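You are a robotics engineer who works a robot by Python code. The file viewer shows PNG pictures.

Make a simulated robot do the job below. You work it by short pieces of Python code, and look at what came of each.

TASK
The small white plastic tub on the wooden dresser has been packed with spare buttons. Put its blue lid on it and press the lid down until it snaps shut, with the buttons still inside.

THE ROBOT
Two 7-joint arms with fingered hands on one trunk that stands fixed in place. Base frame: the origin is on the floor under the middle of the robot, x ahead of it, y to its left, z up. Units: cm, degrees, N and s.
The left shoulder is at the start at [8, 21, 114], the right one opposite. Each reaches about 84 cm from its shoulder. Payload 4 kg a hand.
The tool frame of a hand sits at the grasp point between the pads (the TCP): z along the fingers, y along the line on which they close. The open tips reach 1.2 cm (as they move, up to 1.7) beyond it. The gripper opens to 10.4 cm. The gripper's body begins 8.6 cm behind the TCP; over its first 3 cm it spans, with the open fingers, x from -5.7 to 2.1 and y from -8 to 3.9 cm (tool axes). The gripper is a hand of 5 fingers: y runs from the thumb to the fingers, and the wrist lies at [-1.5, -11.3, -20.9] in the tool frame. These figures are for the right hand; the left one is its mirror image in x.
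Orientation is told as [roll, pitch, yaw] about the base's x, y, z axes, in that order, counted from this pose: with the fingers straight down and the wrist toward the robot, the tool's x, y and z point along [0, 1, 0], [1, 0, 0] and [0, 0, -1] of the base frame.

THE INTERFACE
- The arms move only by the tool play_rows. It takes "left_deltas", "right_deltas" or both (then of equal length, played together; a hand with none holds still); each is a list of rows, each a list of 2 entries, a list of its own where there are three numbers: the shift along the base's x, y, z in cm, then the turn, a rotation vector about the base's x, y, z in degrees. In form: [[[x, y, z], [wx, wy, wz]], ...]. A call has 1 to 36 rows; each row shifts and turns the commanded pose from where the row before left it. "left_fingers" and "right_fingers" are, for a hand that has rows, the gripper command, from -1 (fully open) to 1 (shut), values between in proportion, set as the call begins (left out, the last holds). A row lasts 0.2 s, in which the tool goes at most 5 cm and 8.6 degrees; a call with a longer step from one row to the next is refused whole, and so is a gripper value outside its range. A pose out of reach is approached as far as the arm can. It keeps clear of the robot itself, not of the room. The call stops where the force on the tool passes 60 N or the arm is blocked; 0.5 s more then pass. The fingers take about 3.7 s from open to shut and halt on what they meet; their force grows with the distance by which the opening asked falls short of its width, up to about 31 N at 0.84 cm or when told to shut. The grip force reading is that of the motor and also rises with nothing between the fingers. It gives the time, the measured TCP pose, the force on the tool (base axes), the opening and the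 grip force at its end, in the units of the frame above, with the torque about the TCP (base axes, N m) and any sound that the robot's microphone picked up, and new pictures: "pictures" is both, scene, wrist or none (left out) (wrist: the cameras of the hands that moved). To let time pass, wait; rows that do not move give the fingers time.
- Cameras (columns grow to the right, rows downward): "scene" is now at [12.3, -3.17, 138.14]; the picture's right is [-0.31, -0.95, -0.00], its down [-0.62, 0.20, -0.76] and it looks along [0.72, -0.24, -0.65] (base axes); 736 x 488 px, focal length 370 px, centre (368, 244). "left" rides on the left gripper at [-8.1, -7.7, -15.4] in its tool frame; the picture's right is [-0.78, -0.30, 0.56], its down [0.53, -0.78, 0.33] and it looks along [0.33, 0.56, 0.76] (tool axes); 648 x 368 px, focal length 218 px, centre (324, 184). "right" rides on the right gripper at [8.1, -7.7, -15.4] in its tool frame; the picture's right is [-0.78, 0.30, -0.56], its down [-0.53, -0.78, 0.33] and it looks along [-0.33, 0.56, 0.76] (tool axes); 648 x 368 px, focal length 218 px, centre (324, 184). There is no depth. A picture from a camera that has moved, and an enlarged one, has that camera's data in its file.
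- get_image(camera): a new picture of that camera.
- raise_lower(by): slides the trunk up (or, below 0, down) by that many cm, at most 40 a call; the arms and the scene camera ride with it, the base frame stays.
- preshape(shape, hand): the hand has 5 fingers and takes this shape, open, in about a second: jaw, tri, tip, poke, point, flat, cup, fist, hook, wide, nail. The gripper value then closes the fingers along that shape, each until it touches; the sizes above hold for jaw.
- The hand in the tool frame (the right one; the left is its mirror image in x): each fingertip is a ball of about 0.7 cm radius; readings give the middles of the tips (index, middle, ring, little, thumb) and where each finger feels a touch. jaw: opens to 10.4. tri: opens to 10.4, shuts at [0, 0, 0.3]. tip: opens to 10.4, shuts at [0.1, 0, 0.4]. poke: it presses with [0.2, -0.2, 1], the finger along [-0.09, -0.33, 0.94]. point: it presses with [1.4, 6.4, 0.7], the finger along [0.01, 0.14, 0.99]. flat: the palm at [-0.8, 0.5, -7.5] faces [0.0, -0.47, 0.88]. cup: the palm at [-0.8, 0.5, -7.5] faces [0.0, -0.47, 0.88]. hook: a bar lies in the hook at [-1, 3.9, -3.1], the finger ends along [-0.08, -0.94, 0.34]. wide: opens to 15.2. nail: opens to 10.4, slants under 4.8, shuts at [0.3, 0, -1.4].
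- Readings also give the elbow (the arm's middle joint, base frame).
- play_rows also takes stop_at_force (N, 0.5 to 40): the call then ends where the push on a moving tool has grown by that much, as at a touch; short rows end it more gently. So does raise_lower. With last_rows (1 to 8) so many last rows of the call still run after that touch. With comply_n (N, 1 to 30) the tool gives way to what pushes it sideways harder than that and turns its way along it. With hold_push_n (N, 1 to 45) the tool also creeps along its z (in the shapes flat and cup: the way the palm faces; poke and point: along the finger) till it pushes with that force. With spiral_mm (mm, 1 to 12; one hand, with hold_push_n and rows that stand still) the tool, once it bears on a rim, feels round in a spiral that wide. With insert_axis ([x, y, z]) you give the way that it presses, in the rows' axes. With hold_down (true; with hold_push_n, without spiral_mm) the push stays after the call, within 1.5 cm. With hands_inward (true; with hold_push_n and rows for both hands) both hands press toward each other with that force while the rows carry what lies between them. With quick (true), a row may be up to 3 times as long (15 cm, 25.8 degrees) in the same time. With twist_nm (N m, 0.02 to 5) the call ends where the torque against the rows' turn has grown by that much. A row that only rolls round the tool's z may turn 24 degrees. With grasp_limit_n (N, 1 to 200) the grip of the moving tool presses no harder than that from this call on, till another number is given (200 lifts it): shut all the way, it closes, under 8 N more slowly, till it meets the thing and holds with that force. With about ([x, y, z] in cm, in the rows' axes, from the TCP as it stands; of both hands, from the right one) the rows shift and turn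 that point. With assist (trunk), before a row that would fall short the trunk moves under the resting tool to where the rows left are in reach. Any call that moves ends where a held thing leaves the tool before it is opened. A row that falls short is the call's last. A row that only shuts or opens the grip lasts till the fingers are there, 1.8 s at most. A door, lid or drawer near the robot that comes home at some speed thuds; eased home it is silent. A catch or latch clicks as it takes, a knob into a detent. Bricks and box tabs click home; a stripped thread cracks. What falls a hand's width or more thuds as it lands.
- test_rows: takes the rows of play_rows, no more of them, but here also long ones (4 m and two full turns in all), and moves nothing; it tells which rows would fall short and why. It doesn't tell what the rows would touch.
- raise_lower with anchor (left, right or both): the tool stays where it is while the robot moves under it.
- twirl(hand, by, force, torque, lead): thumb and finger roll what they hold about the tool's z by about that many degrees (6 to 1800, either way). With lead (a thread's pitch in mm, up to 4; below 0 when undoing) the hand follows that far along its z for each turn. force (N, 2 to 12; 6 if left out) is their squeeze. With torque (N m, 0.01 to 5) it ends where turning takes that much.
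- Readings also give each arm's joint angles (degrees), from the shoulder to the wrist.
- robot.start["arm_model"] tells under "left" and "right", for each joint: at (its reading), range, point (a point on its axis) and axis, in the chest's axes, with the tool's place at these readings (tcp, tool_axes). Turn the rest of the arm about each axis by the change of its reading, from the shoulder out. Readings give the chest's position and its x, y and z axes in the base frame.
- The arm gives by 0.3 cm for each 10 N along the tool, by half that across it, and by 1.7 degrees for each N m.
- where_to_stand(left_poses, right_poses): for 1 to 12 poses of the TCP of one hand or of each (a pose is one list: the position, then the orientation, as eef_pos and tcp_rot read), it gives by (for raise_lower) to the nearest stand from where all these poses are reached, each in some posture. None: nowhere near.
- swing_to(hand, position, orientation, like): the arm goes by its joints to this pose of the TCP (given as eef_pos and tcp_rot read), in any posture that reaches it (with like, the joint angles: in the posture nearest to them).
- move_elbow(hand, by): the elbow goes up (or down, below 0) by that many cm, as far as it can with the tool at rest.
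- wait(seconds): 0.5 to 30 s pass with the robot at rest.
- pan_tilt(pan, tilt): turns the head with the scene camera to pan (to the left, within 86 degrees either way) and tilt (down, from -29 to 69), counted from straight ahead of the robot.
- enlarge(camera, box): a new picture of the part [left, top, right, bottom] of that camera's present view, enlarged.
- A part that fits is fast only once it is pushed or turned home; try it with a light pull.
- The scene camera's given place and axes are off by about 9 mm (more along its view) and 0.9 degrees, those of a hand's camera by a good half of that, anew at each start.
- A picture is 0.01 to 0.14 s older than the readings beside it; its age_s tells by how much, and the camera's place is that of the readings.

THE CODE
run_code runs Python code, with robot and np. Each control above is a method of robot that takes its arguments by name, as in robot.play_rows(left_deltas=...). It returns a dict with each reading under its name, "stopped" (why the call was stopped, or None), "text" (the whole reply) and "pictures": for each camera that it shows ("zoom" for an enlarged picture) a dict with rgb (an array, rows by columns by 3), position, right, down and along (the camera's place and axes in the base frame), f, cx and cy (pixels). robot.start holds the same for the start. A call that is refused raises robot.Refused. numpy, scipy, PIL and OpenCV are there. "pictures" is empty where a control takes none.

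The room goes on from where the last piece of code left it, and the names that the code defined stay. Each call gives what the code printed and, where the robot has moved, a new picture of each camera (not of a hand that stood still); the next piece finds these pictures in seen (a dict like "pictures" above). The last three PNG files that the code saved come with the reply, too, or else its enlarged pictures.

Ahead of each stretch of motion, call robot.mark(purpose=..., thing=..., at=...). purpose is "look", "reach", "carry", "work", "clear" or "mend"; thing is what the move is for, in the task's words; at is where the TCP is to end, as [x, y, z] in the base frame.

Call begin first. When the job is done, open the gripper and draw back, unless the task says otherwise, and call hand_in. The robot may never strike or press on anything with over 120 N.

Request:
begin()

```text
The code runs in /workdir/runs/start0.
time: 0.0
left_eef_pos: [48.97, 7.54, 104.1]
left_tcp_rot: [0.1, 0.1, 0.0]
left_contact_force: [-0.6, 0.1, -0.1]
left_wrist_torque: [-0.01, 0.0, 0.0]
left_opening: 10.36
left_gripper_force: 0.1
left_shape: jaw
left_fingertips: [[-0.64, 5.83, 0.31], [1.1, 5.93, 0.39], [2.82, 5.99, 0.1], [4.29, 5.69, -1.92], [-0.04, -5.83, 0.13]]
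left_joint angles: [-45.0, 62.1, 28.0, 104.7, -42.8, -115.4, -12.5]
left_elbow: [25.47, 2.11, 98.31]
right_eef_pos: [43.67, -35.16, 109.67]
right_tcp_rot: [0.0, 0.1, 0.1]
right_contact_force: [-0.9, -0.2, -0.5]
right_wrist_torque: [-0.04, -0.02, -0.01]
right_opening: 10.38
right_gripper_force: 0.1
right_shape: jaw
right_fingertips: [[0.58, 5.87, 0.32], [-1.12, 5.87, 0.41], [-2.83, 5.95, 0.06], [-4.36, 5.7, -1.97], [-0.01, -5.93, 0.2]]
right_joint angles: [62.2, 76.0, -32.1, 105.7, 66.3, -115.4, 19.1]
right_elbow: [20.4, -46.9, 104.76]
trunk travel left (down, up): [-51.5, 32.5]
chest position: [0.16, -0.12, 113.83]
chest axes: [[1.0, 0.0, -0.0024], [0.0, 1.0, 0.0015], [0.0024, -0.0015, 1.0]]
head pan, tilt: [-18.3, 40.4]
at 0 s; pictures: scene, right, left
```

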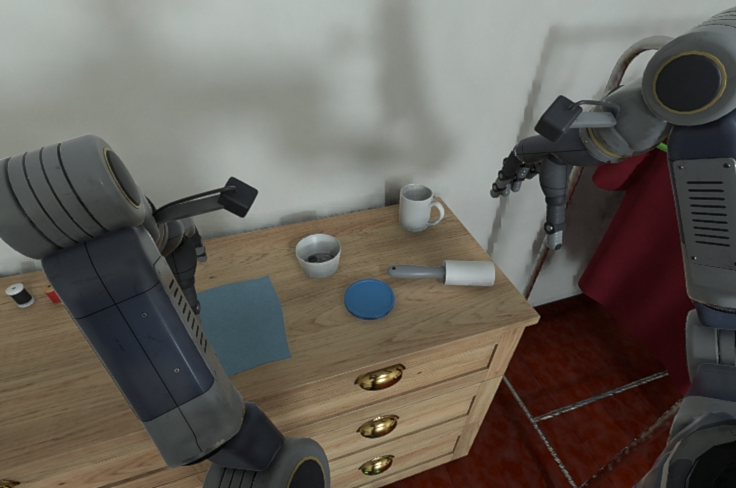

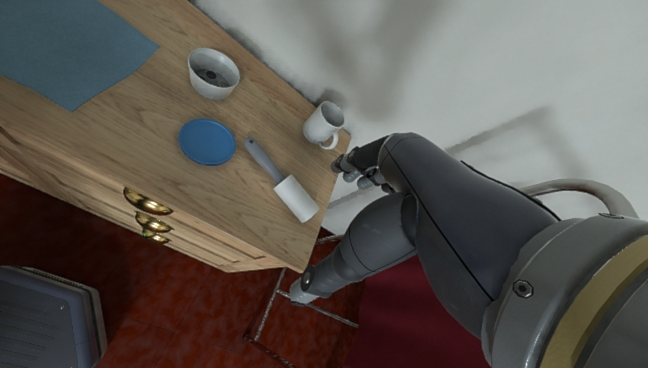

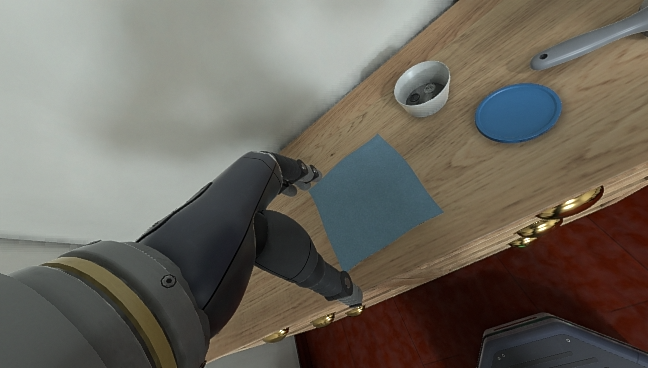

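```python
from PIL import Image
S=robot.start
print(S.keys())
for k,p in S['pictures'].items():
    print(k,{a:(np.round(b,4).tolist() if a!='rgb' else b.shape) for a,b in p.items()})
z1=robot.enlarge(camera='scene',box=[285,220,405,330])
z2=robot.enlarge(camera='left',box=[385,50,575,150])
z3=robot.enlarge(camera='right',box=[160,40,270,175])
for z in (z1,z2,z3):
    p=z['pictures']['zoom']
    print({a:(np.round(b,4).tolist() if a!='rgb' else b.shape) for a,b in p.items()})
print(S['arm_model'])
```

```text
dict_keys(['stopped', 'text', 'time', 'left_eef_pos', 'left_tcp_rot', 'left_contact_force', 'left_wrist_torque', 'left_opening', 'left_gripper_force', 'left_shape', 'left_fingertips', 'left_joint angles', 'left_elbow', 'right_eef_pos', 'right_tcp_rot', 'right_contact_force', 'right_wrist_torque', 'right_opening', 'right_gripper_force', 'right_shape', 'right_fingertips', 'right_joint angles', 'right_elbow', 'trunk travel left (down, up)', 'chest position', 'chest axes', 'head pan, tilt', 'pictures', 'arm_model'])
scene {'position': [12.3, -3.17, 138.14], 'right': [-0.3141, -0.9494, -0.0006], 'down': [-0.6177, 0.2049, -0.7593], 'along': [0.721, -0.2381, -0.6508], 'f': 369.8, 'cx': 368.0, 'cy': 244.0, 'age_s': 0.041, 'rgb': (488, 736, 3)}
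right {'position': [35.99, -26.95, 125.15], 'right': [0.2983, -0.7764, 0.5552], 'down': [-0.7774, -0.5351, -0.3305], 'along': [0.5537, -0.3331, -0.7632], 'f': 218.1, 'cx': 324.0, 'cy': 184.0, 'age_s': 0.017, 'rgb': (368, 648, 3)}
left {'position': [41.36, -0.5, 119.49], 'right': [-0.2957, -0.776, -0.5571], 'down': [-0.7772, 0.5345, -0.3321], 'along': [0.5555, 0.3347, -0.7612], 'f': 218.1, 'cx': 324.0, 'cy': 184.0, 'age_s': 0.025, 'rgb': (368, 648, 3)}
{'position': [12.3, -3.17, 138.14], 'right': [-0.3141, -0.9494, -0.0006], 'down': [-0.6177, 0.2049, -0.7593], 'along': [0.721, -0.2381, -0.6508], 'f': 1640.5, 'cx': 470.0, 'cy': 106.5, 'age_s': 0.041, 'rgb': (488, 736, 3)}
{'position': [41.36, -0.5, 119.49], 'right': [-0.2957, -0.776, -0.5571], 'down': [-0.7772, 0.5345, -0.3321], 'along': [0.5555, 0.3347, -0.7612], 'f': 743.7, 'cx': -208.0, 'cy': 470.5, 'age_s': 0.025, 'rgb': (368, 648, 3)}
{'position': [35.99, -26.95, 125.15], 'right': [0.2983, -0.7764, 0.5552], 'down': [-0.7774, -0.5351, -0.3305], 'along': [0.5537, -0.3331, -0.7632], 'f': 594.5, 'cx': 621.1, 'cy': 392.5, 'age_s': 0.017, 'rgb': (368, 648, 3)}
{'left': {'at': [-45.02, 62.11, 27.96, 104.66, -42.77, -115.39, -12.51], 'range': [[-107.0, 107.0], [-66.0, 124.0], [-147.0, 147.0], [2.0, 147.0], [-164.0, 164.0], [-115.0, 115.0], [-172.0, 172.0]], 'point': [[7.71, 21.18, 7.0], [7.73, 21.17, 0.0], [13.36, 15.54, -4.19], [25.26, 2.31, -15.53], [27.99, 5.4, -6.63], [37.03, 9.42, 11.21], [41.26, 9.41, 5.64]], 'axis': [[-0.0024, 0.0015, 1.0], [-0.7074, -0.7069, -0.0007], [-0.6259, 0.6259, 0.4654], [-0.4708, -0.7789, 0.4144], [-0.4432, -0.1973, -0.8745], [0.1724, -0.976, 0.1329], [-0.6048, 0.0016, 0.7964]], 'slides': [False, False, False, False, False, False, False], 'tcp': [48.45, 7.88, -9.67], 'tool_axes': [[0.0, 1.0, -0.0019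], [1.0, 0.0, 0.0037], [0.0037, -0.0019, -1.0]]}, 'right': {'at': [62.24, 76.0, -32.14, 105.67, 66.25, -115.37, 19.07], 'range': [[-107.0, 107.0], [-66.0, 124.0], [-147.0, 147.0], [2.0, 147.0], [-164.0, 164.0], [-115.0, 115.0], [-172.0, 172.0]], 'point': [[7.71, -20.82, 7.06], [7.73, -20.83, 0.06], [11.8, -28.56, -2.1], [20.17, -46.74, -8.78], [23.04, -42.27, -0.53], [31.63, -36.2, 16.95], [35.86, -36.22, 11.38]], 'axis': [[0.0024, -0.0015, -1.0], [-0.8849, -0.4658, -0.0014], [0.4525, -0.859, -0.2396], [-0.6905, -0.5076, 0.5153], [0.4211, 0.2972, 0.857], [0.2602, -0.9447, 0.1997], [0.6047, -0.0018, -0.7964]], 'slides': [False, False, False, False, False, False, False], 'tcp': [43.05, -34.75, -3.93], 'tool_axes': [[0.0, 1.0, -0.0022], [1.0, 0.0, 0.0036], [0.0036, -0.0022, -1.0]]}}
at 0 s; pictures: 002_zoom.png, 003_zoom.png, 004_zoom.png
```

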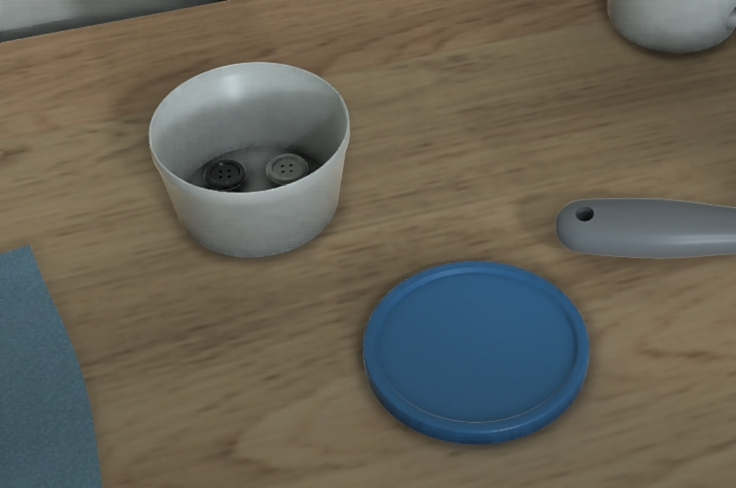

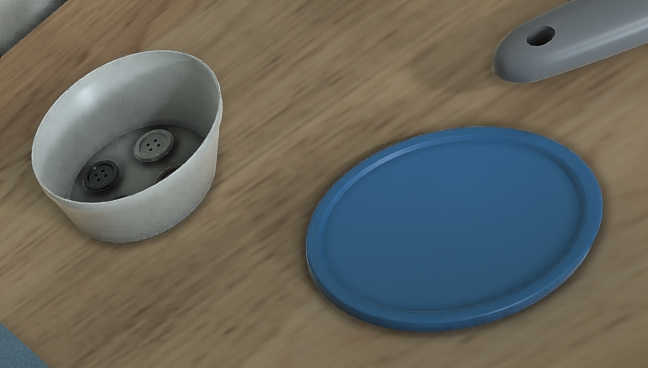

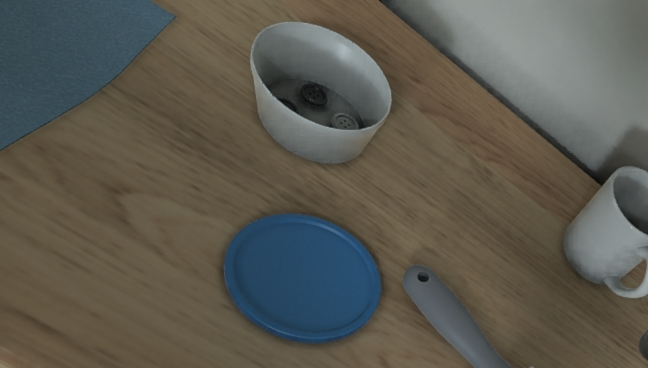

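```python
import cv2
from scipy.optimize import least_squares
from scipy.spatial.transform import Rotation as Rot
def ray(p,u,v):
    d=np.array(p['along'])+(u-p['cx'])/p['f']*np.array(p['right'])+(v-p['cy'])/p['f']*np.array(p['down'])
    return np.array(p['position'],float),d/np.linalg.norm(d)
def proj(p,X):
    d=np.atleast_2d(X)-np.array(p['position'])
    z=d@np.array(p['along'])
    return np.stack([p['cx']+p['f']*(d@np.array(p['right']))/z,p['cy']+p['f']*(d@np.array(p['down']))/z],-1)
def tri(obs):
    A=np.zeros((3,3));b=np.zeros(3)
    R=[ray(*o) for o in obs]
    for o,d in R:
        M=np.eye(3)-np.outer(d,d);A+=M;b+=M@o
    X=np.linalg.solve(A,b)
    return X,[round(float(np.linalg.norm(np.cross(X-o,d))),2) for o,d in R]
def onz(p,u,v,z):
    o,d=ray(p,u,v);return o+d*(z-o[2])/d[2]
Z1,Z2,Z3=[z['pictures']['zoom'] for z in (z1,z2,z3)]
for n,a,b,c in [('hole',(585,213),(540,36),(423,276)),('grey',(287,168),(154,145),(345,123)),('black',(225,174),(101,176),(313,94))]:
    print(n,tri([(Z1,*a),(Z2,*b),(Z3,*c)]),tri([(Z2,*b),(Z3,*c)]))
print('cloth',tri([(Z1,30,246),(Z3,175,17),(S['pictures']['left'],378,135)]))
P=S['pictures']
print('cloth2',tri([(P['scene'],290,357),(P['right'],73,110),(P['left'],442,212)]))
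za=robot.enlarge(camera='scene',box=[330,270,410,330])['pictures']['zoom']
zb=robot.enlarge(camera='left',box=[465,78,572,148])['pictures']['zoom']
zc=robot.enlarge(camera='right',box=[160,112,255,172])['pictures']['zoom']
```

```text
hole (array([ 64.87484845, -25.76615959,  82.51087514]), [0.6, 0.34, 0.43]) (array([ 64.99334934, -25.4687099 ,  82.50547894]), [0.23, 0.23])
grey (array([ 75.04906597, -13.25534404,  80.17292919]), [0.57, 0.5, 0.45]) (array([ 75.42567292, -12.96563958,  79.84735575]), [0.36, 0.36])
black (array([ 75.42647245, -10.06688802,  80.31758886]), [0.58, 0.53, 0.43]) (array([75.8894406 , -9.73942535, 79.88095627]), [0.36, 0.36])
cloth (array([7.33248647e+01, 7.35252651e-02, 8.01796877e+01]), [0.49, 0.52, 0.72])
cloth2 (array([52.08830548, -1.24811514, 80.01553104]), [0.42, 0.48, 0.22])
at 0 s; pictures: 005_zoom.png, 006_zoom.png, 007_zoom.png
```

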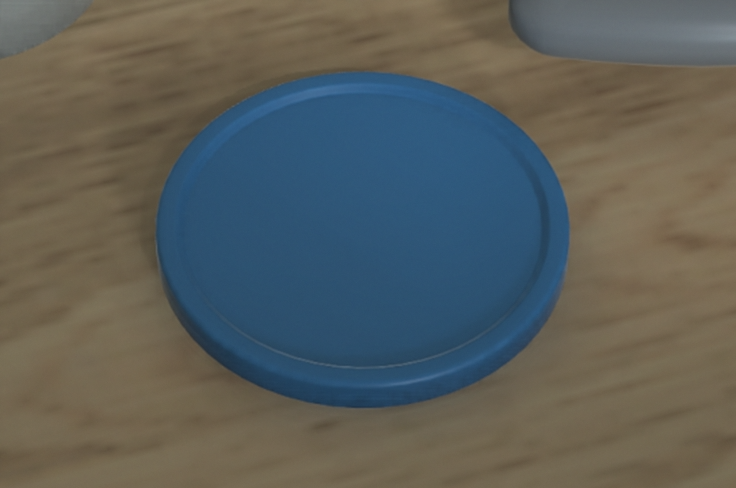

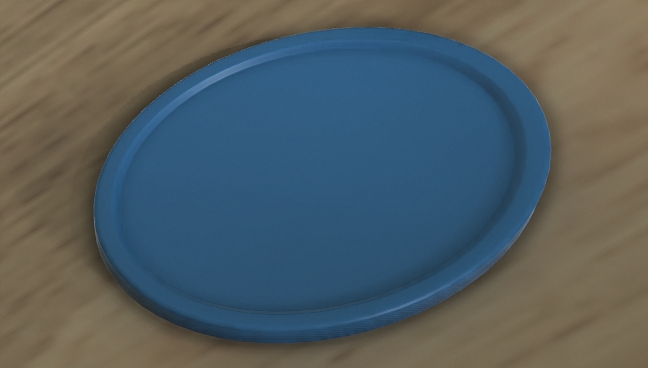

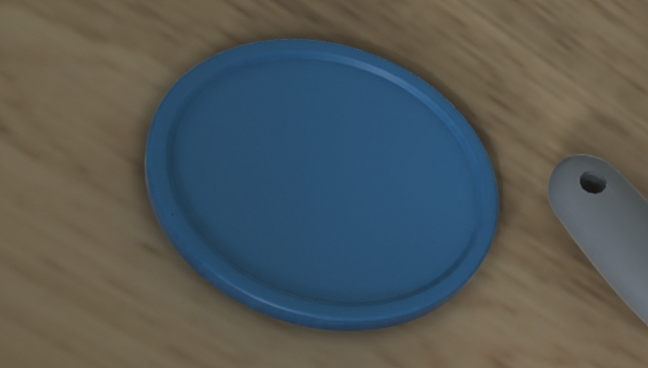

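```python
def blue_contour(p):
    a=p['rgb'].astype(float)
    m=((a[...,2]-a[...,0])>18)&((a[...,2]-a[...,1])>5)
    n,l,st,_=cv2.connectedComponentsWithStats(m.astype(np.uint8))
    k=1+np.argmax(st[1:,4])
    c=max(cv2.findContours((l==k).astype(np.uint8),cv2.RETR_EXTERNAL,cv2.CHAIN_APPROX_NONE)[0],key=len)[:,0,:]
    return c.astype(float)+0.5
th=np.linspace(0,2*np.pi,240,endpoint=False)
def circ(x,y,z,r): return np.stack([x+r*np.cos(th),y+r*np.sin(th),np.full_like(th,z)],-1)
def sil_res(p,pts3,c):
    h=cv2.convexHull(proj(p,pts3).astype(np.float32))[:,0,:].astype(float)
    uv=proj(p,pts3)
    idx=cv2.convexHull(uv.astype(np.float32),returnPoints=False)[:,0]
    h=uv[idx]
    e=np.roll(h,-1,0)-h
    n=np.stack([e[:,1],-e[:,0]],-1);n/=np.linalg.norm(n,axis=1)[:,None]+1e-12
    if ((h-h.mean(0))*n).sum()<0:n=-n
    return ((c[:,None,:]-h[None])*n[None]).sum(-1).max(1)
for zt in (79.5,80.,80.5):
  for nm,p in (('scene',za),('left',zb),('right',zc)):
    c=blue_contour(p)[::5]
    f=lambda q:sil_res(p,np.vstack([circ(q[0],q[1],zt,q[2]),circ(q[0],q[1],zt+q[3],q[2])]),c)
    r=least_squares(f,[58,-19,5,1],loss='soft_l1',diff_step=1e-4)
    print(zt,nm,r.x.round(2),np.std(r.fun).round(2))
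ta=robot.enlarge(camera='scene',box=[280,226,356,286])['pictures']['zoom']
tb=robot.enlarge(camera='left',box=[370,55,478,122])['pictures']['zoom']
tc=robot.enlarge(camera='right',box=[160,42,268,106])['pictures']['zoom']
```

```text
79.5 scene [ 60.29 -19.31   5.19   0.85] 1.05
79.5 left [ 60.5  -18.44   5.12   0.85] 1.09
79.5 right [ 60.92 -18.72   5.28   0.79] 0.39
80.0 scene [ 59.88 -19.18   5.15   0.84] 1.05
80.0 left [ 60.27 -18.22   5.06   0.84] 1.09
80.0 right [ 60.65 -18.81   5.22   0.78] 0.39
80.5 scene [ 59.47 -19.04   5.1    0.83] 1.05
80.5 left [ 60.03 -18.     4.99   0.83] 1.09
80.5 right [ 60.38 -18.9    5.17   0.78] 0.39
at 0 s; pictures: 008_zoom.png, 009_zoom.png, 010_zoom.png
```

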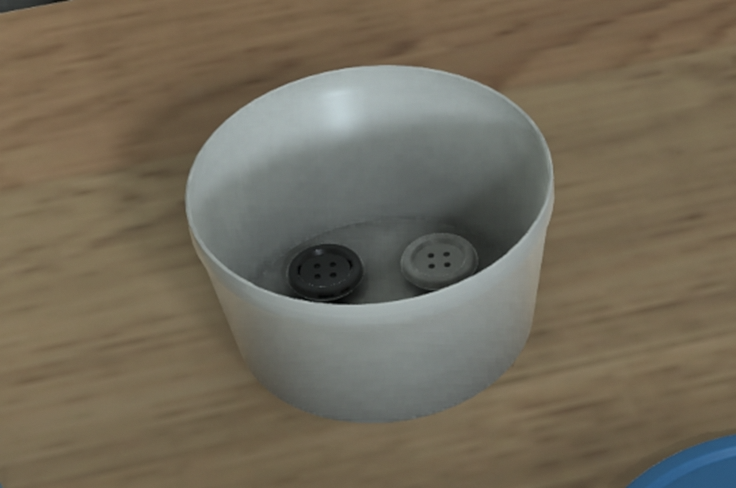

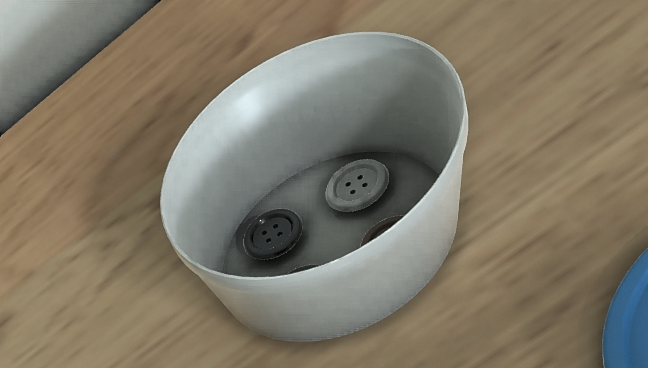

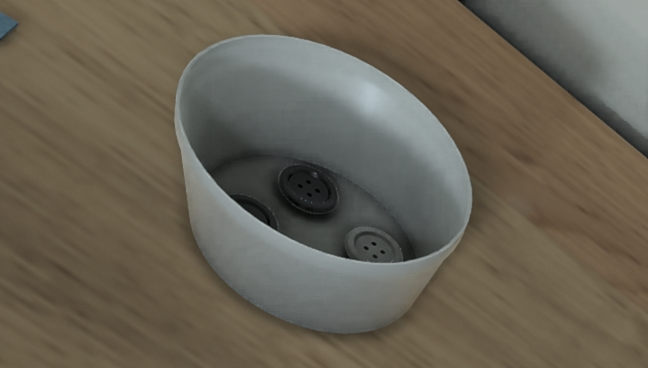

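```python
rim={'scene':(ta,[(186,200),(200,151),(250,100),(320,73),(390,65),(460,78),(520,113),(553,180),(535,228),(480,273),(420,297),(360,305),(300,301),(240,278),(200,240)],[(250,370),(290,402),(335,417),(380,421),(430,414),(480,391),(520,352)]),
'left':(tb,[(161,205),(175,150),(220,96),(280,55),(370,32),(420,41),(455,72),(467,115),(445,170),(400,220),(340,260),(260,280),(200,268),(170,240)],[(260,335),(305,342),(360,329),(410,296),(445,255)]),
'right':(tc,[(176,100),(190,62),(225,40),(265,35),(320,45),(380,72),(430,112),(462,160),(472,200),(455,243),(400,264),(340,257),(280,234),(220,187),(186,138)],[(200,252),(240,294),(290,322),(345,333),(390,323)])}
def cres(p,q,pts):
    X=np.array([onz(p,u,v,q[2]) for u,v in pts]);return np.hypot(X[:,0]-q[0],X[:,1]-q[1])-q[3]
for zt in (79.5,80):
  for k,(p,a,b) in rim.items():
    r=least_squares(lambda q:np.r_[cres(p,q[:4],a),cres(p,[q[0],q[1],zt,q[4]],b)],[73,-11,85,5,4]);print(zt,k,r.x.round(2),np.std(r.fun).round(3))
r=least_squares(lambda q:np.concatenate([cres(p,q,a) for p,a,b in rim.values()]),[73,-11,85,5]);print(r.x)
for nm,uv in dict(frontR=(539,317),front2=(250,399),backR=(438,196),back2=(210,239),mug=(417,228),rollerL=(446,284),rollerR=(494,284),hend=(388,272)).items():
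    print(nm,onz(P['scene'],*uv,80).round(1))
for yaw in (0,20,45,70,90):
  for pit in (0,):
    print(yaw,robot.where_to_stand(right_poses=[[60.3,-18.6,80.5,0,pit,yaw],[73,-11.3,86,0,pit,yaw],[73,-11.3,92,0,pit,yaw]])['text'])
```

```text
79.5 scene [ 73.78 -11.95  84.56   4.91   4.13] 0.045
79.5 left [ 73.58 -10.94  84.44   4.87   4.07] 0.04
79.5 right [ 74.47 -11.09  84.6    4.97   4.25] 0.041
80 scene [ 73.25 -11.87  85.02   4.87   4.09] 0.044
80 left [ 73.17 -10.81  84.88   4.81   4.02] 0.04
80 right [ 74.04 -11.26  85.04   4.91   4.2 ] 0.04
[ 73.74048873 -11.30380184  84.76586891   4.90750475]
frontR [ 45.2 -49.4  80. ]
front2 [46.   5.9 80. ]
backR [ 90.4 -49.9  80. ]
back2 [90.7 11.8 80. ]
mug [ 78.7 -38.2  80. ]
rollerL [ 58.9 -36.2  80. ]
rollerR [ 55.7 -45.9  80. ]
hend [ 66.2 -25.7  80. ]
0 by: 0.0
20 by: 0.0
45 by: None
70 by: None
90 by: None
at 0 s; pictures: scene
```

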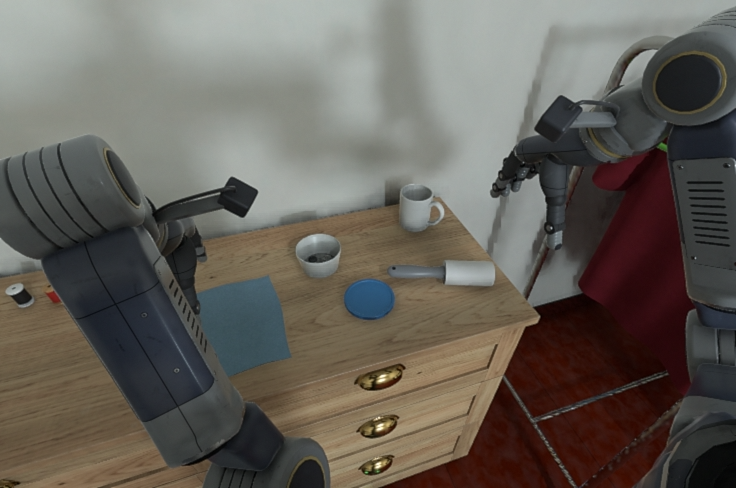

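```python
R0=np.array([[0,1,0],[1,0,0],[0,0,-1.]]).T
def Rtool(rpy): return Rot.from_euler('xyz',rpy,degrees=True).as_matrix()@R0
def ease(n):
    t=np.linspace(0,1,n+1);return np.diff(0.5-0.5*np.cos(np.pi*t))
def rows_to(p0,r0,p1,r1,n):
    w=Rot.from_matrix(Rtool(r1)@Rtool(r0).T).as_rotvec(degrees=True)
    d=np.array(p1,float)-np.array(p0,float)
    return [[(d*s).tolist(),(w*s).tolist()] for s in ease(n)]
rows=rows_to(S['right_eef_pos'],S['right_tcp_rot'],[60.5,-18.5,85.5],[0,0,15],14)
print(robot.test_rows(right_deltas=rows+[[[0,0,-5],[0,0,0]],[[0,0,9],[0,0,0]],[[13.2,7.3,0],[0,0,0]],[[0,0,-4],[0,0,0]]])['text'])
```

```text
every row is in reach
right fingertips at the last pose, as now bent (base frame): [[78.9, -8.9, 85.3], [79.5, -10.5, 85.2], [79.9, -12.2, 85.6], [80.1, -13.7, 87.5], [67.8, -12.5, 85.4]]
at 0 s; pictures: scene
```

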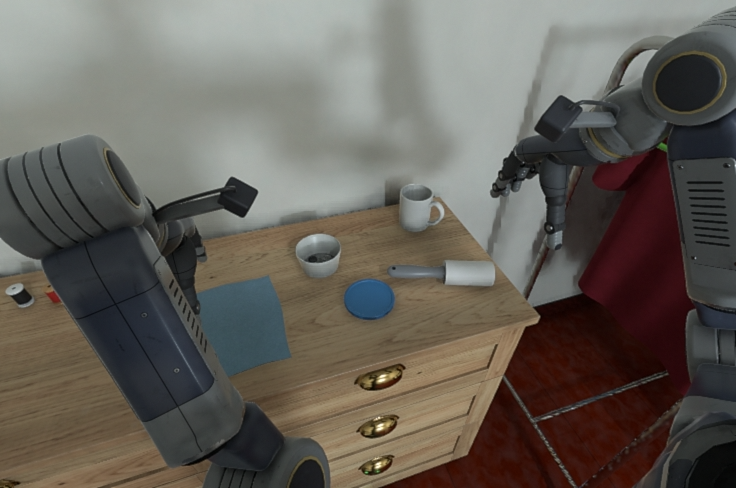

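```python
robot.mark(purpose='reach',thing='blue lid',at=[60.5,-18.5,81.0])
r=robot.preshape(shape='wide',hand='right')
print(r['right_fingertips'],r['right_opening'])
r=robot.play_rows(right_deltas=rows,right_fingers=-0.56)
print(r['text'])
R1=r
```

```text
[[0.64, 8.13, -1.34], [-1.04, 8.17, -1.22], [-2.86, 8.2, -1.59], [-4.53, 7.4, -3.42], [-0.06, -8.25, -1.38]] 15.04
time: 4.7
left_eef_pos: [48.94, 7.52, 104.09]
left_tcp_rot: [0.1, 0.1, 0.0]
left_contact_force: [0.4, 0.7, 0.1]
left_wrist_torque: [-0.01, -0.02, 0.0]
left_opening: 10.36
left_gripper_force: 0.1
left_shape: jaw
left_fingertips: [[-0.64, 5.83, 0.31], [1.1, 5.93, 0.39], [2.82, 5.99, 0.1], [4.29, 5.69, -1.92], [-0.04, -5.83, 0.13]]
left_joint angles: [-45.2, 62.0, 27.9, 104.7, -42.9, -115.4, -12.4]
left_elbow: [25.65, 1.99, 98.41]
right_eef_pos: [60.25, -18.24, 85.57]
right_tcp_rot: [-0.2, -0.2, 14.8]
right_contact_force: [-0.6, -0.2, 0.4]
right_wrist_torque: [0.01, -0.03, 0.0]
right_opening: 11.73
right_gripper_force: 0.0
right_shape: wide
right_fingertips: [[0.6, 6.5, -0.12], [-1.12, 6.62, -0.06], [-2.8, 6.73, -0.37], [-4.41, 6.39, -2.38], [0.03, -6.63, -0.2]]
right_joint angles: [41.0, 58.2, -67.5, 84.1, 43.6, -69.9, 17.2]
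right_elbow: [25.78, -38.7, 97.57]
right joints allow a turn about the tool's z of: [140.0, -100.0]
trunk travel left (down, up): [-51.5, 32.5]
chest position: [0.37, -0.15, 114.05]
chest axes: [[1.0, 0.0, -0.0028], [0.0, 1.0, 0.001], [0.0028, -0.001, 1.0]]
head pan, tilt: [-18.3, 40.4]
at 5 s; pictures: scene, right
```

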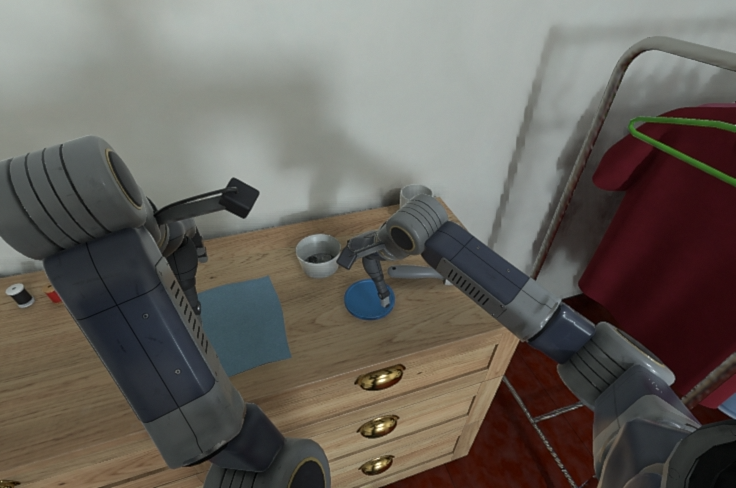

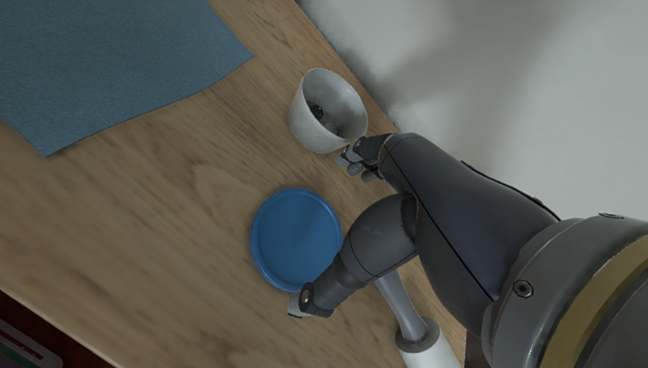

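```python
V1=dict(seen)
zd=robot.enlarge(camera='right',box=[200,180,412,300])['pictures']['zoom']
td=robot.enlarge(camera='right',box=[245,62,414,158])['pictures']['zoom']
ld=robot.enlarge(camera='left',box=[420,20,648,150])['pictures']['zoom']
print({a:(np.round(b,4).tolist() if a!='rgb' else b.shape) for a,b in V1['right'].items()})
```

```text
{'position': [50.69, -12.31, 100.95], 'right': [0.4806, -0.6743, 0.5608], 'down': [-0.6143, -0.7152, -0.3334], 'along': [0.6259, -0.1843, -0.7579], 'f': 218.1, 'cx': 324.0, 'cy': 184.0, 'age_s': 0.03, 'rgb': (368, 648, 3)}
at 5 s; pictures: 022_zoom.png, 023_zoom.png, 024_zoom.png
```

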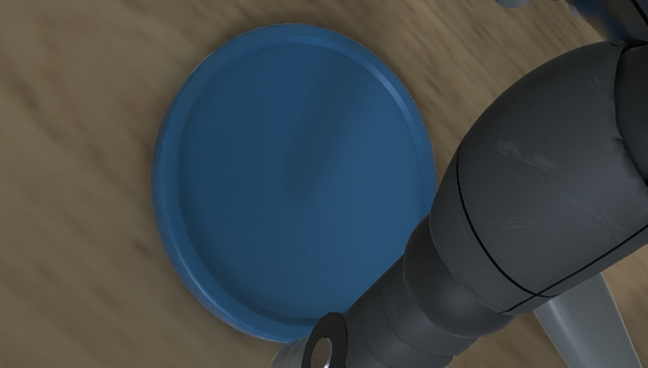

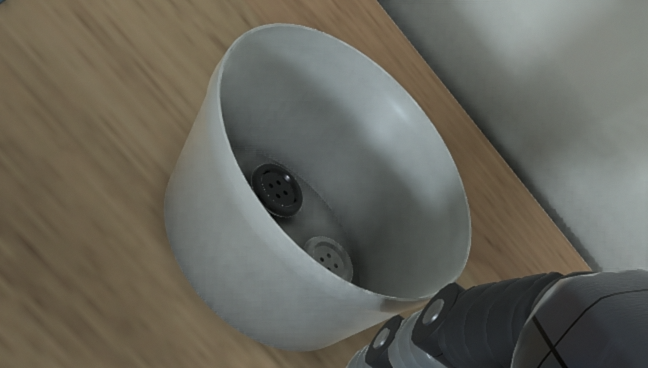

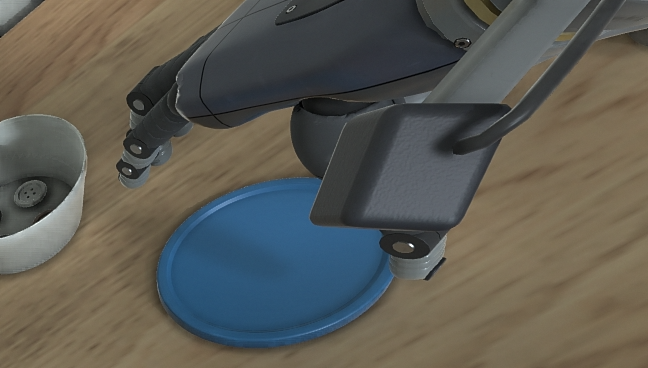

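```python
def corr(p,e):
    A=np.array([p['right'],p['down'],p['along']],float).T
    B=A@Rot.from_rotvec(np.radians(e[3:6])).as_matrix()
    q=dict(p);q['position']=np.array(p['position'])+A@e[:3];q['right'],q['down'],q['along']=B.T
    return q
cd=blue_contour(zd);cd=cd[((cd[:,1]<185)|(cd[:,0]<270))][::8]
lidobs=[(0,za,blue_contour(za)[::20]),(1,zb,blue_contour(zb)[::20]),(2,zc,blue_contour(zc)[::20]),(2,zd,cd)]
tubobs=[(0,)+rim['scene'],(1,)+rim['left'],(2,)+rim['right'],(2,td,[(219,85),(227,52),(250,29),(280,23),(330,34),(380,66),(425,113),(457,170),(471,230),(463,270),(420,299),(380,296),(330,274),(280,230),(243,178),(224,125)],[(165,215),(178,265),(210,308),(255,340),(300,351)])]
ptobs=[[(0,Z1,585,213),(1,Z2,540,36),(2,zc,593,181)],
[(0,ta,439.5,260),(1,tb,356.5,185),(2,tc,374.5,247),(2,td,329,261)],
[(0,ta,324.5,270),(1,tb,272,234),(2,tc,308.5,188),(2,td,278,189)],
[(0,Z1,30,246),(2,Z3,175,17),(1,P['left'],378,135),(2,V1['right'],254,57)],
[(0,P['scene'],290,357),(2,P['right'],73,110),(1,P['left'],442,212),(2,V1['right'],44,157)]]
def BA(q,extra=None):
    E=q[:18].reshape(3,6);zt=q[18];L=q[19:23];T=q[23:28];X=q[28:43].reshape(-1,3)
    res=[E[0]/np.array([.5,.5,.9,.55,.55,.55]),E[1]/np.array([.3,.3,.45,.33,.33,.33]),E[2]/np.array([.3,.3,.45,.33,.33,.33])]
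    for k,p,c in lidobs:
        res.append(sil_res(corr(p,E[k]),np.vstack([circ(L[0],L[1],zt,L[2]),circ(L[0],L[1],zt+L[3],L[2])]),c)/3)
    for k,p,a,b in tubobs:
        pc=corr(p,E[k]);res+= [cres(pc,T[:4],a)/.08,cres(pc,[T[0],T[1],zt,T[4]],b)/.15]
    for x,ob in zip(X,ptobs):
        for k,p,u,v in ob: res.append((proj(corr(p,E[k]),x)[0]-[u,v])/1.2)
    if extra: res+=extra(q)
    return np.concatenate(res)
q0=np.r_[np.zeros(18),79.8,60.4,-18.6,5.15,.82,73.7,-11.3,84.8,4.9,4.1,np.concatenate([tri([o[1:] for o in ob])[0] for ob in ptobs])]
sol=least_squares(BA,q0);q=sol.x
sd=np.sqrt(np.diag(np.linalg.inv(sol.jac.T@sol.jac)))
np.set_printoptions(suppress=True,precision=2)
print(q[:18].reshape(3,6));print(q[18:28],sd[18:28]);print(q[28:].reshape(-1,3),sol.cost)
```

```text
[[-0.28 -0.05  0.12  0.01 -0.27 -0.61]
 [-0.17 -0.12 -0.7   0.19 -0.03  0.36]
 [-0.31  0.24  0.36  0.17 -0.05 -0.29]]
[ 79.78  60.35 -18.79   5.17   0.82  73.47 -11.27  84.94   4.87   4.02] [0.29 0.27 0.22 0.02 0.06 0.29 0.23 0.29 0.02 0.07]
[[ 64.23 -25.45  83.32]
 [ 74.69 -13.11  80.47]
 [ 75.29  -9.97  80.38]
 [ 73.46   0.18  79.96]
 [ 51.84  -1.32  79.9 ]] 28.71510730519136
at 5 s; pictures: none, as the robot has not moved
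```

```python
def show(r,h='right'):
    print('stopped:',r['stopped'])
    for l in r['text'].split('\n'):
        if not l.startswith(('left' if h=='right' else 'right','chest','head','trunk')): print(l)
rows=rows_to(R1['right_eef_pos'],R1['right_tcp_rot'],[60.32,-18.62,81.3],[0,-0.8,15],7)+[[[0,0,-0.13],[0,0,0]]]*11
r=robot.play_rows(right_deltas=rows,stop_at_force=2.5)
show(r);R2=r
```

```text
stopped: stopped in row 16 (right hand): the force on the tool changed by as much as was asked; the commanded pose now lies on the row's line, as far along as the tool got
time: 9.0
right_eef_pos: [60.38, -18.76, 80.59]
right_tcp_rot: [0.4, -0.7, 15.3]
right_contact_force: [0.2, -0.4, 0.9]
right_wrist_torque: [0.0, -0.02, 0.0]
right_opening: 11.75
right_gripper_force: 0.0
right_shape: wide
right_fingertips: [[0.6, 6.5, -0.12], [-1.12, 6.62, -0.06], [-2.8, 6.73, -0.37], [-4.41, 6.39, -2.38], [0.03, -6.63, -0.2]]
right_touch: [-, [-1.15, 6.94, 0.69], -, -, -]
right_joint angles: [42.4, 52.2, -69.5, 80.7, 40.6, -62.9, 13.6]
right_elbow: [24.18, -37.95, 95.1]
right joints allow a turn about the tool's z of: [140.0, -100.0]
stopped in row 16 (right hand): the force on the tool changed by as much as was asked; the commanded pose now lies on the row's line, as far along as the tool got
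at 9 s; pictures: scene, right
```

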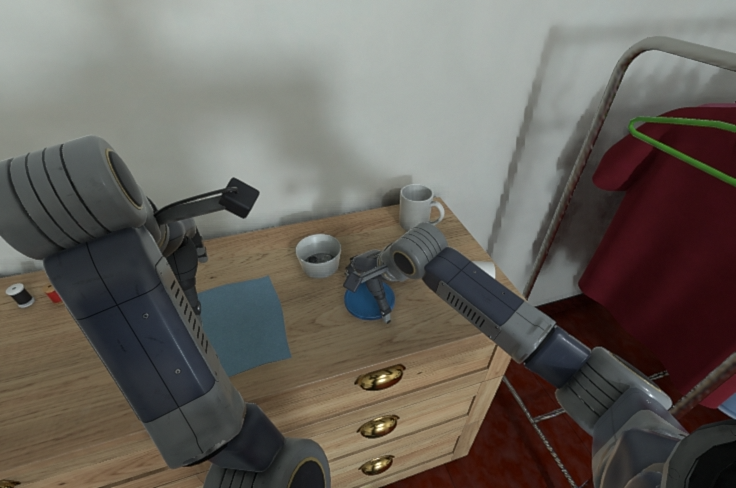

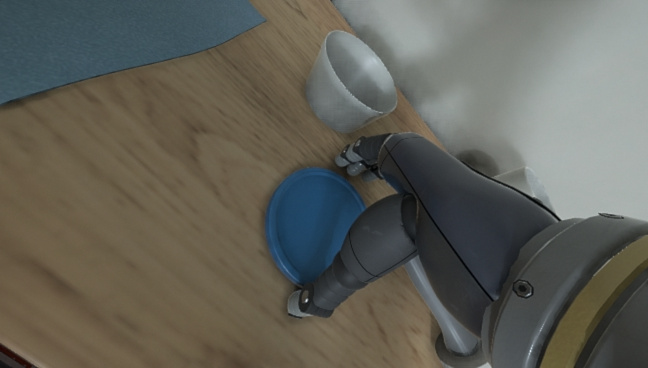

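```python
V2=dict(seen)
ze=robot.enlarge(camera='right',box=[160,140,490,328])['pictures']['zoom']
te=robot.enlarge(camera='right',box=[255,26,450,137])['pictures']['zoom']
le=robot.enlarge(camera='left',box=[440,60,600,150])['pictures']['zoom']
```

```text
at 9 s; pictures: 027_zoom.png, 028_zoom.png, 029_zoom.png
```

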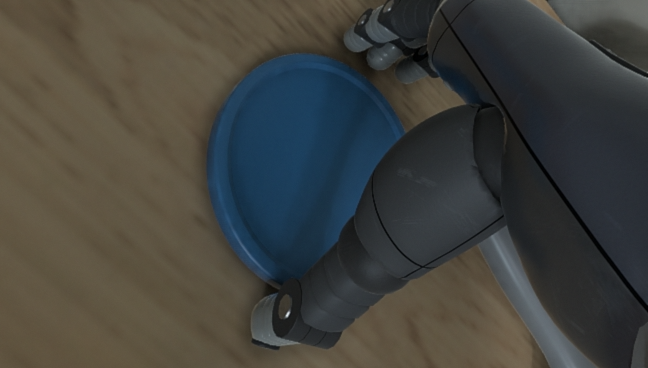

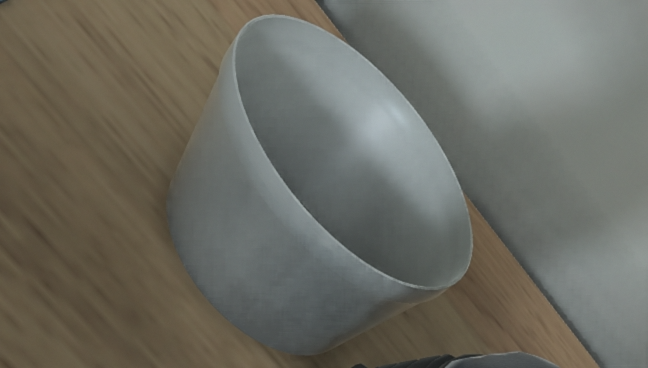

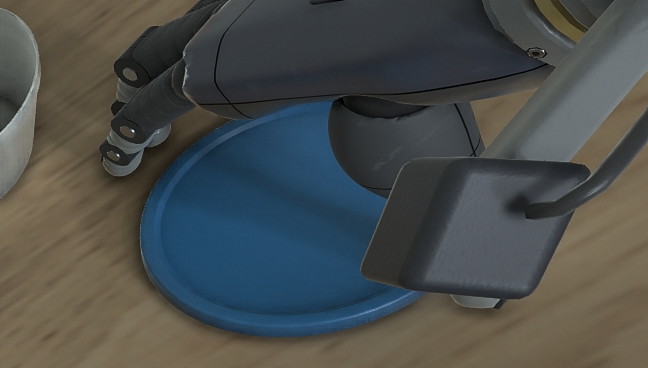

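```python
Z=[[0,0,0],[0,0,0]]
r=robot.play_rows(right_deltas=[[[0,0.04,0.17],[0,0,0]],[[0,0.04,0.13],[0,0,0]]]+[Z]*8,right_fingers=1,grasp_limit_n=7,hold_push_n=3)
show(r);R3=r
```

```text
stopped: None
time: 11.1
right_eef_pos: [60.34, -18.55, 81.05]
right_tcp_rot: [0.4, -1.0, 15.3]
right_contact_force: [0.7, 0.5, 4.6]
right_mean force: [0.47, 0.14, 4.14]
right_wrist_torque: [0.01, -0.12, 0.02]
right_opening: 9.95
right_gripper_force: 7.0
right_shape: wide
right_fingertips: [[0.57, 5.88, 0.28], [-1.12, 5.96, 0.46], [-2.83, 5.38, -0.02], [-4.32, 5.12, -1.59], [0.03, -5.64, 0.2]]
right_touch: [[0.52, 5.29, 0.2], [-1.05, 5.78, 0.77], [-2.48, 4.93, 0.24], -, [0.06, -5.15, 0.02]]
right_joint angles: [42.2, 52.5, -69.3, 81.0, 40.6, -63.2, 13.8]
right_elbow: [24.16, -38.18, 95.02]
right joints allow a turn about the tool's z of: [140.0, -100.0]
at 11 s; pictures: scene, right
```

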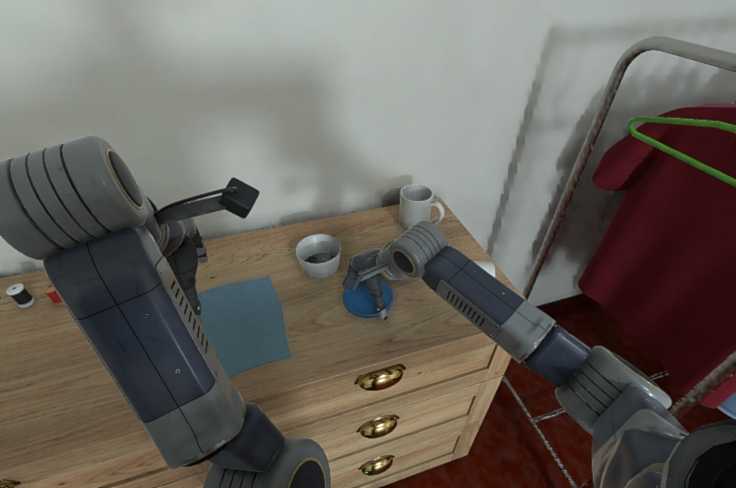

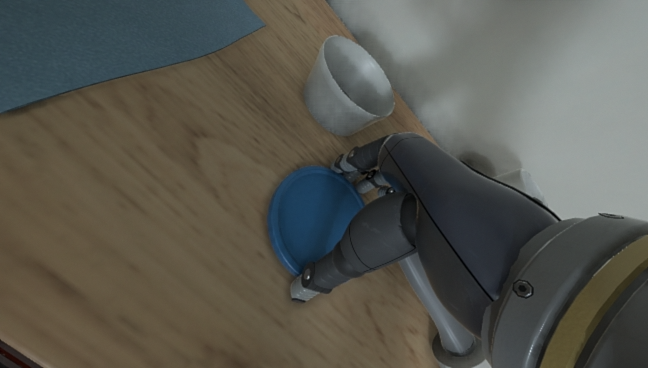

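```python
V3=dict(seen)
zf=robot.enlarge(camera='right',box=[190,150,470,310])['pictures']['zoom']
sf=robot.enlarge(camera='scene',box=[320,262,420,328])['pictures']['zoom']
lf=robot.enlarge(camera='left',box=[440,60,600,150])['pictures']['zoom']
```

```text
at 11 s; pictures: 032_zoom.png, 033_zoom.png, 034_zoom.png
```

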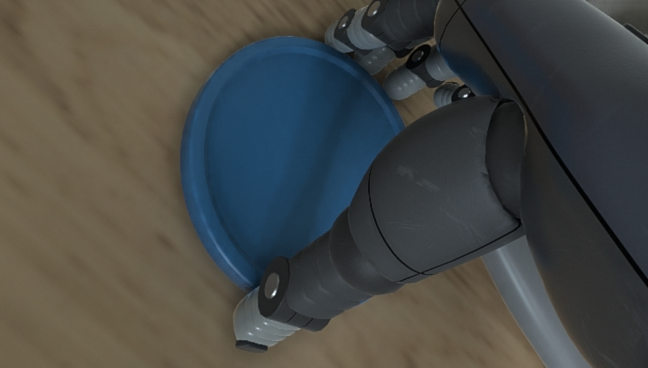

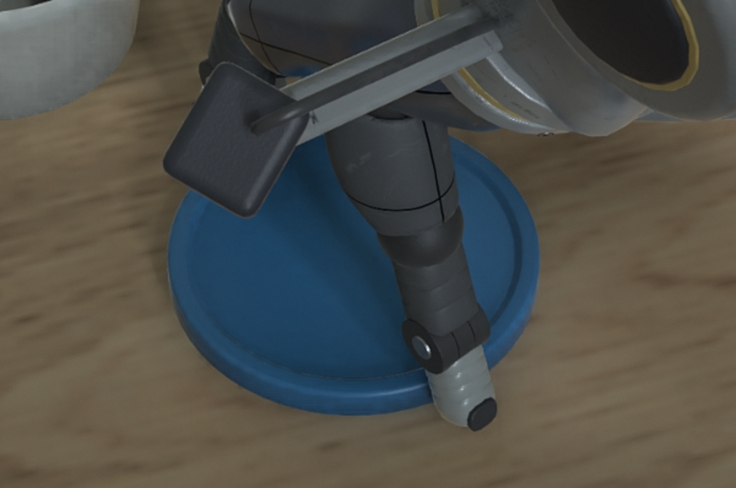

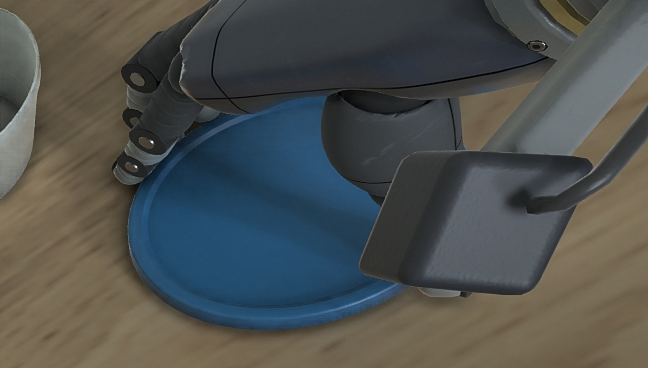

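```python
robot.mark(purpose='carry',thing='blue lid',at=[73.4,-11.5,85.6])
r=robot.play_rows(right_deltas=[[[0,0,d],[0,0,0]] for d in (0.2,0.4,0.6,0.6,0.4)])
show(r);R4=r
zg=robot.enlarge(camera='right',box=[190,150,470,310])['pictures']['zoom']
sg=robot.enlarge(camera='scene',box=[320,255,420,321])['pictures']['zoom']
lg=robot.enlarge(camera='left',box=[440,45,600,135])['pictures']['zoom']
```

```text
stopped: None
time: 12.6
right_eef_pos: [60.32, -18.51, 83.13]
right_tcp_rot: [0.4, -0.6, 15.3]
right_contact_force: [-0.2, 0.5, 0.9]
right_wrist_torque: [-0.01, 0.0, 0.0]
right_opening: 10.02
right_gripper_force: 6.9
right_shape: wide
right_fingertips: [[0.61, 5.82, 0.29], [-1.13, 5.79, 0.37], [-2.83, 5.38, -0.02], [-4.32, 5.12, -1.59], [0.03, -5.64, 0.2]]
right_touch: [[0.55, 5.32, 0.22], [-1.07, 5.24, 0.4], [-2.46, 4.87, 0.24], -, [-0.06, -5.14, 0.06]]
right_joint angles: [41.7, 54.4, -67.7, 82.6, 41.9, -66.5, 14.5]
right_elbow: [24.57, -38.27, 95.92]
right joints allow a turn about the tool's z of: [140.0, -100.0]
at 13 s; pictures: scene, right, 036_zoom.png, 037_zoom.png, 038_zoom.png
```

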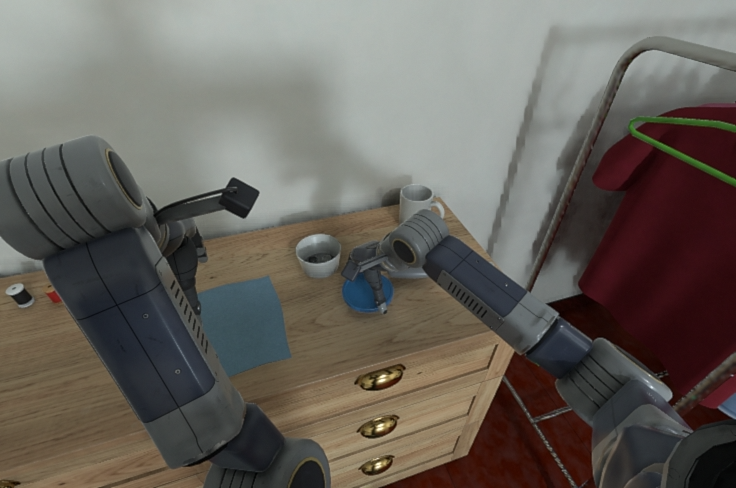

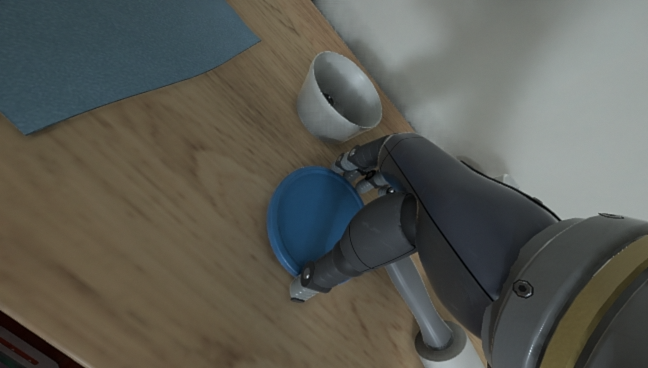

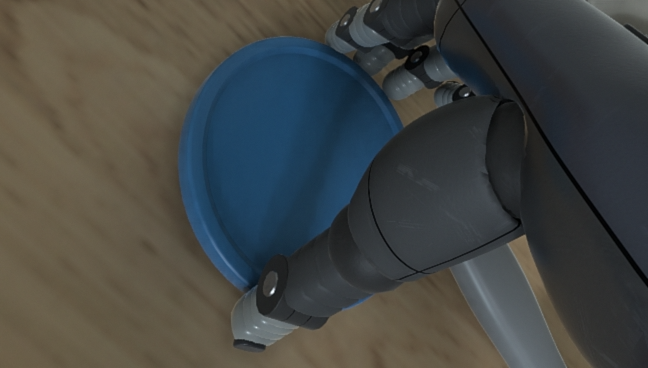

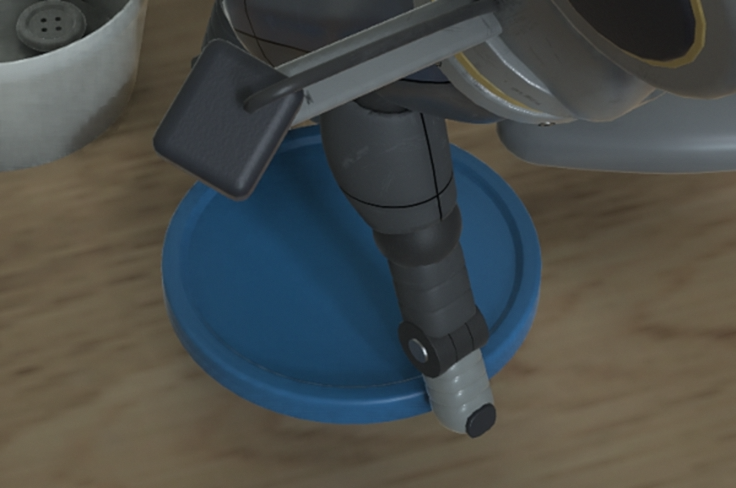

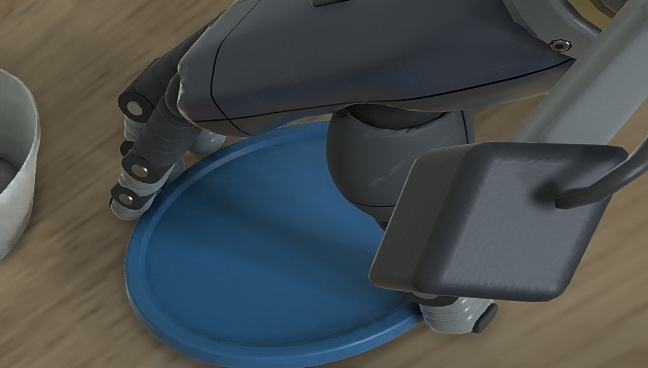

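```python
V4=dict(seen)
def edge_vs_wood(p,c,d=4):
    a=p['rgb'].astype(float);w=((a[...,0]-a[...,2])>10).astype(np.uint8)
    w=cv2.dilate(w,np.ones((2*d+1,2*d+1),np.uint8))
    ci=c.astype(int);H,W=w.shape
    return c[(w[ci[:,1],ci[:,0]]>0)&(ci[:,1]<H-3)&(ci[:,1]>2)]
lidobs.append((2,ze,edge_vs_wood(ze,blue_contour(ze))[::8]))
tubobs.append((2,te,[(234,55),(243,26),(270,14),(310,24),(360,52),(410,99),(450,164),(472,240),(464,274),(435,290),(390,279),(340,245),(290,190),(252,125)],[(168,210),(180,260),(215,308),(260,342),(305,355)]))
sol=least_squares(lambda q:BA(q,lambda q:[[(q[18]-80.0)/0.06]]),q);q=sol.x
print(q[:18].reshape(3,6));print(q[18:28],sol.cost)
E=q[:18].reshape(3,6);LR,LH=q[21],q[22];T=q[23:28]
lg2=robot.enlarge(camera='left',box=[440,60,600,150])['pictures']['zoom']
def lidpts(v):
    Rl=Rot.from_rotvec(np.radians([v[3],v[4],0])).as_matrix()
    return np.vstack([circ(0,0,0,LR),circ(0,0,LH,LR)])@Rl.T+v[:3]
obs=[(k,p,edge_vs_wood(p,blue_contour(p))[::6]) for k,p in ((0,sg),(1,lg2),(2,zg))]
for ob in ([obs[0]],[obs[1]],[obs[2]],obs):
    s=least_squares(lambda v:np.concatenate([sil_res(corr(p,E[k]),lidpts(v),c) for k,p,c in ob]),[60.4,-18.3,82.2,0.1,0.1],loss='soft_l1')
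    print(s.x,np.std(s.fun),'tool',Rtool(R4['right_tcp_rot']).T@(s.x[:3]-R4['right_eef_pos']))
LV=s.x
print('ref on table')
for k,p,c in lidobs:
    s=least_squares(lambda v:sil_res(corr(p,E[k]),lidpts(v),c),[60.4,-18.3,80,0.1,0.1],loss='soft_l1');print(k,s.x)
```

```text
[[-0.29 -0.05  0.03 -0.04 -0.29 -0.6 ]
 [-0.19 -0.01 -0.84  0.14 -0.03  0.39]
 [-0.44  0.21  0.09  0.1  -0.02 -0.36]]
[ 79.99  60.09 -18.67   5.16   0.8   73.11 -11.17  85.17   4.85   3.98] 39.683565363323524
[ 61.29 -18.56  81.06   0.76  -0.96] 0.82135087596977 tool [-0.32  0.9   2.08]
[ 59.97 -18.13  82.96  -2.9    3.06] 2.0647100630740796 tool [ 0.46 -0.24  0.17]
[ 60.55 -18.48  81.86   1.16  -0.25] 0.929644379026688 tool [-0.04  0.22  1.28]
[ 60.53 -18.44  81.94  -0.63   0.19] 1.8902850455425046 tool [0.   0.21 1.19]
ref on table
0 [ 60.18 -18.69  79.88   0.    -0.36]
1 [ 60.1  -18.68  79.97   0.18  -0.52]
2 [ 60.   -18.69  80.13  -0.34   0.09]
2 [ 60.09 -18.63  80.     0.45   0.03]
2 [ 60.13 -18.72  79.88   0.52  -0.55]
at 13 s; pictures: 040_zoom.png
```

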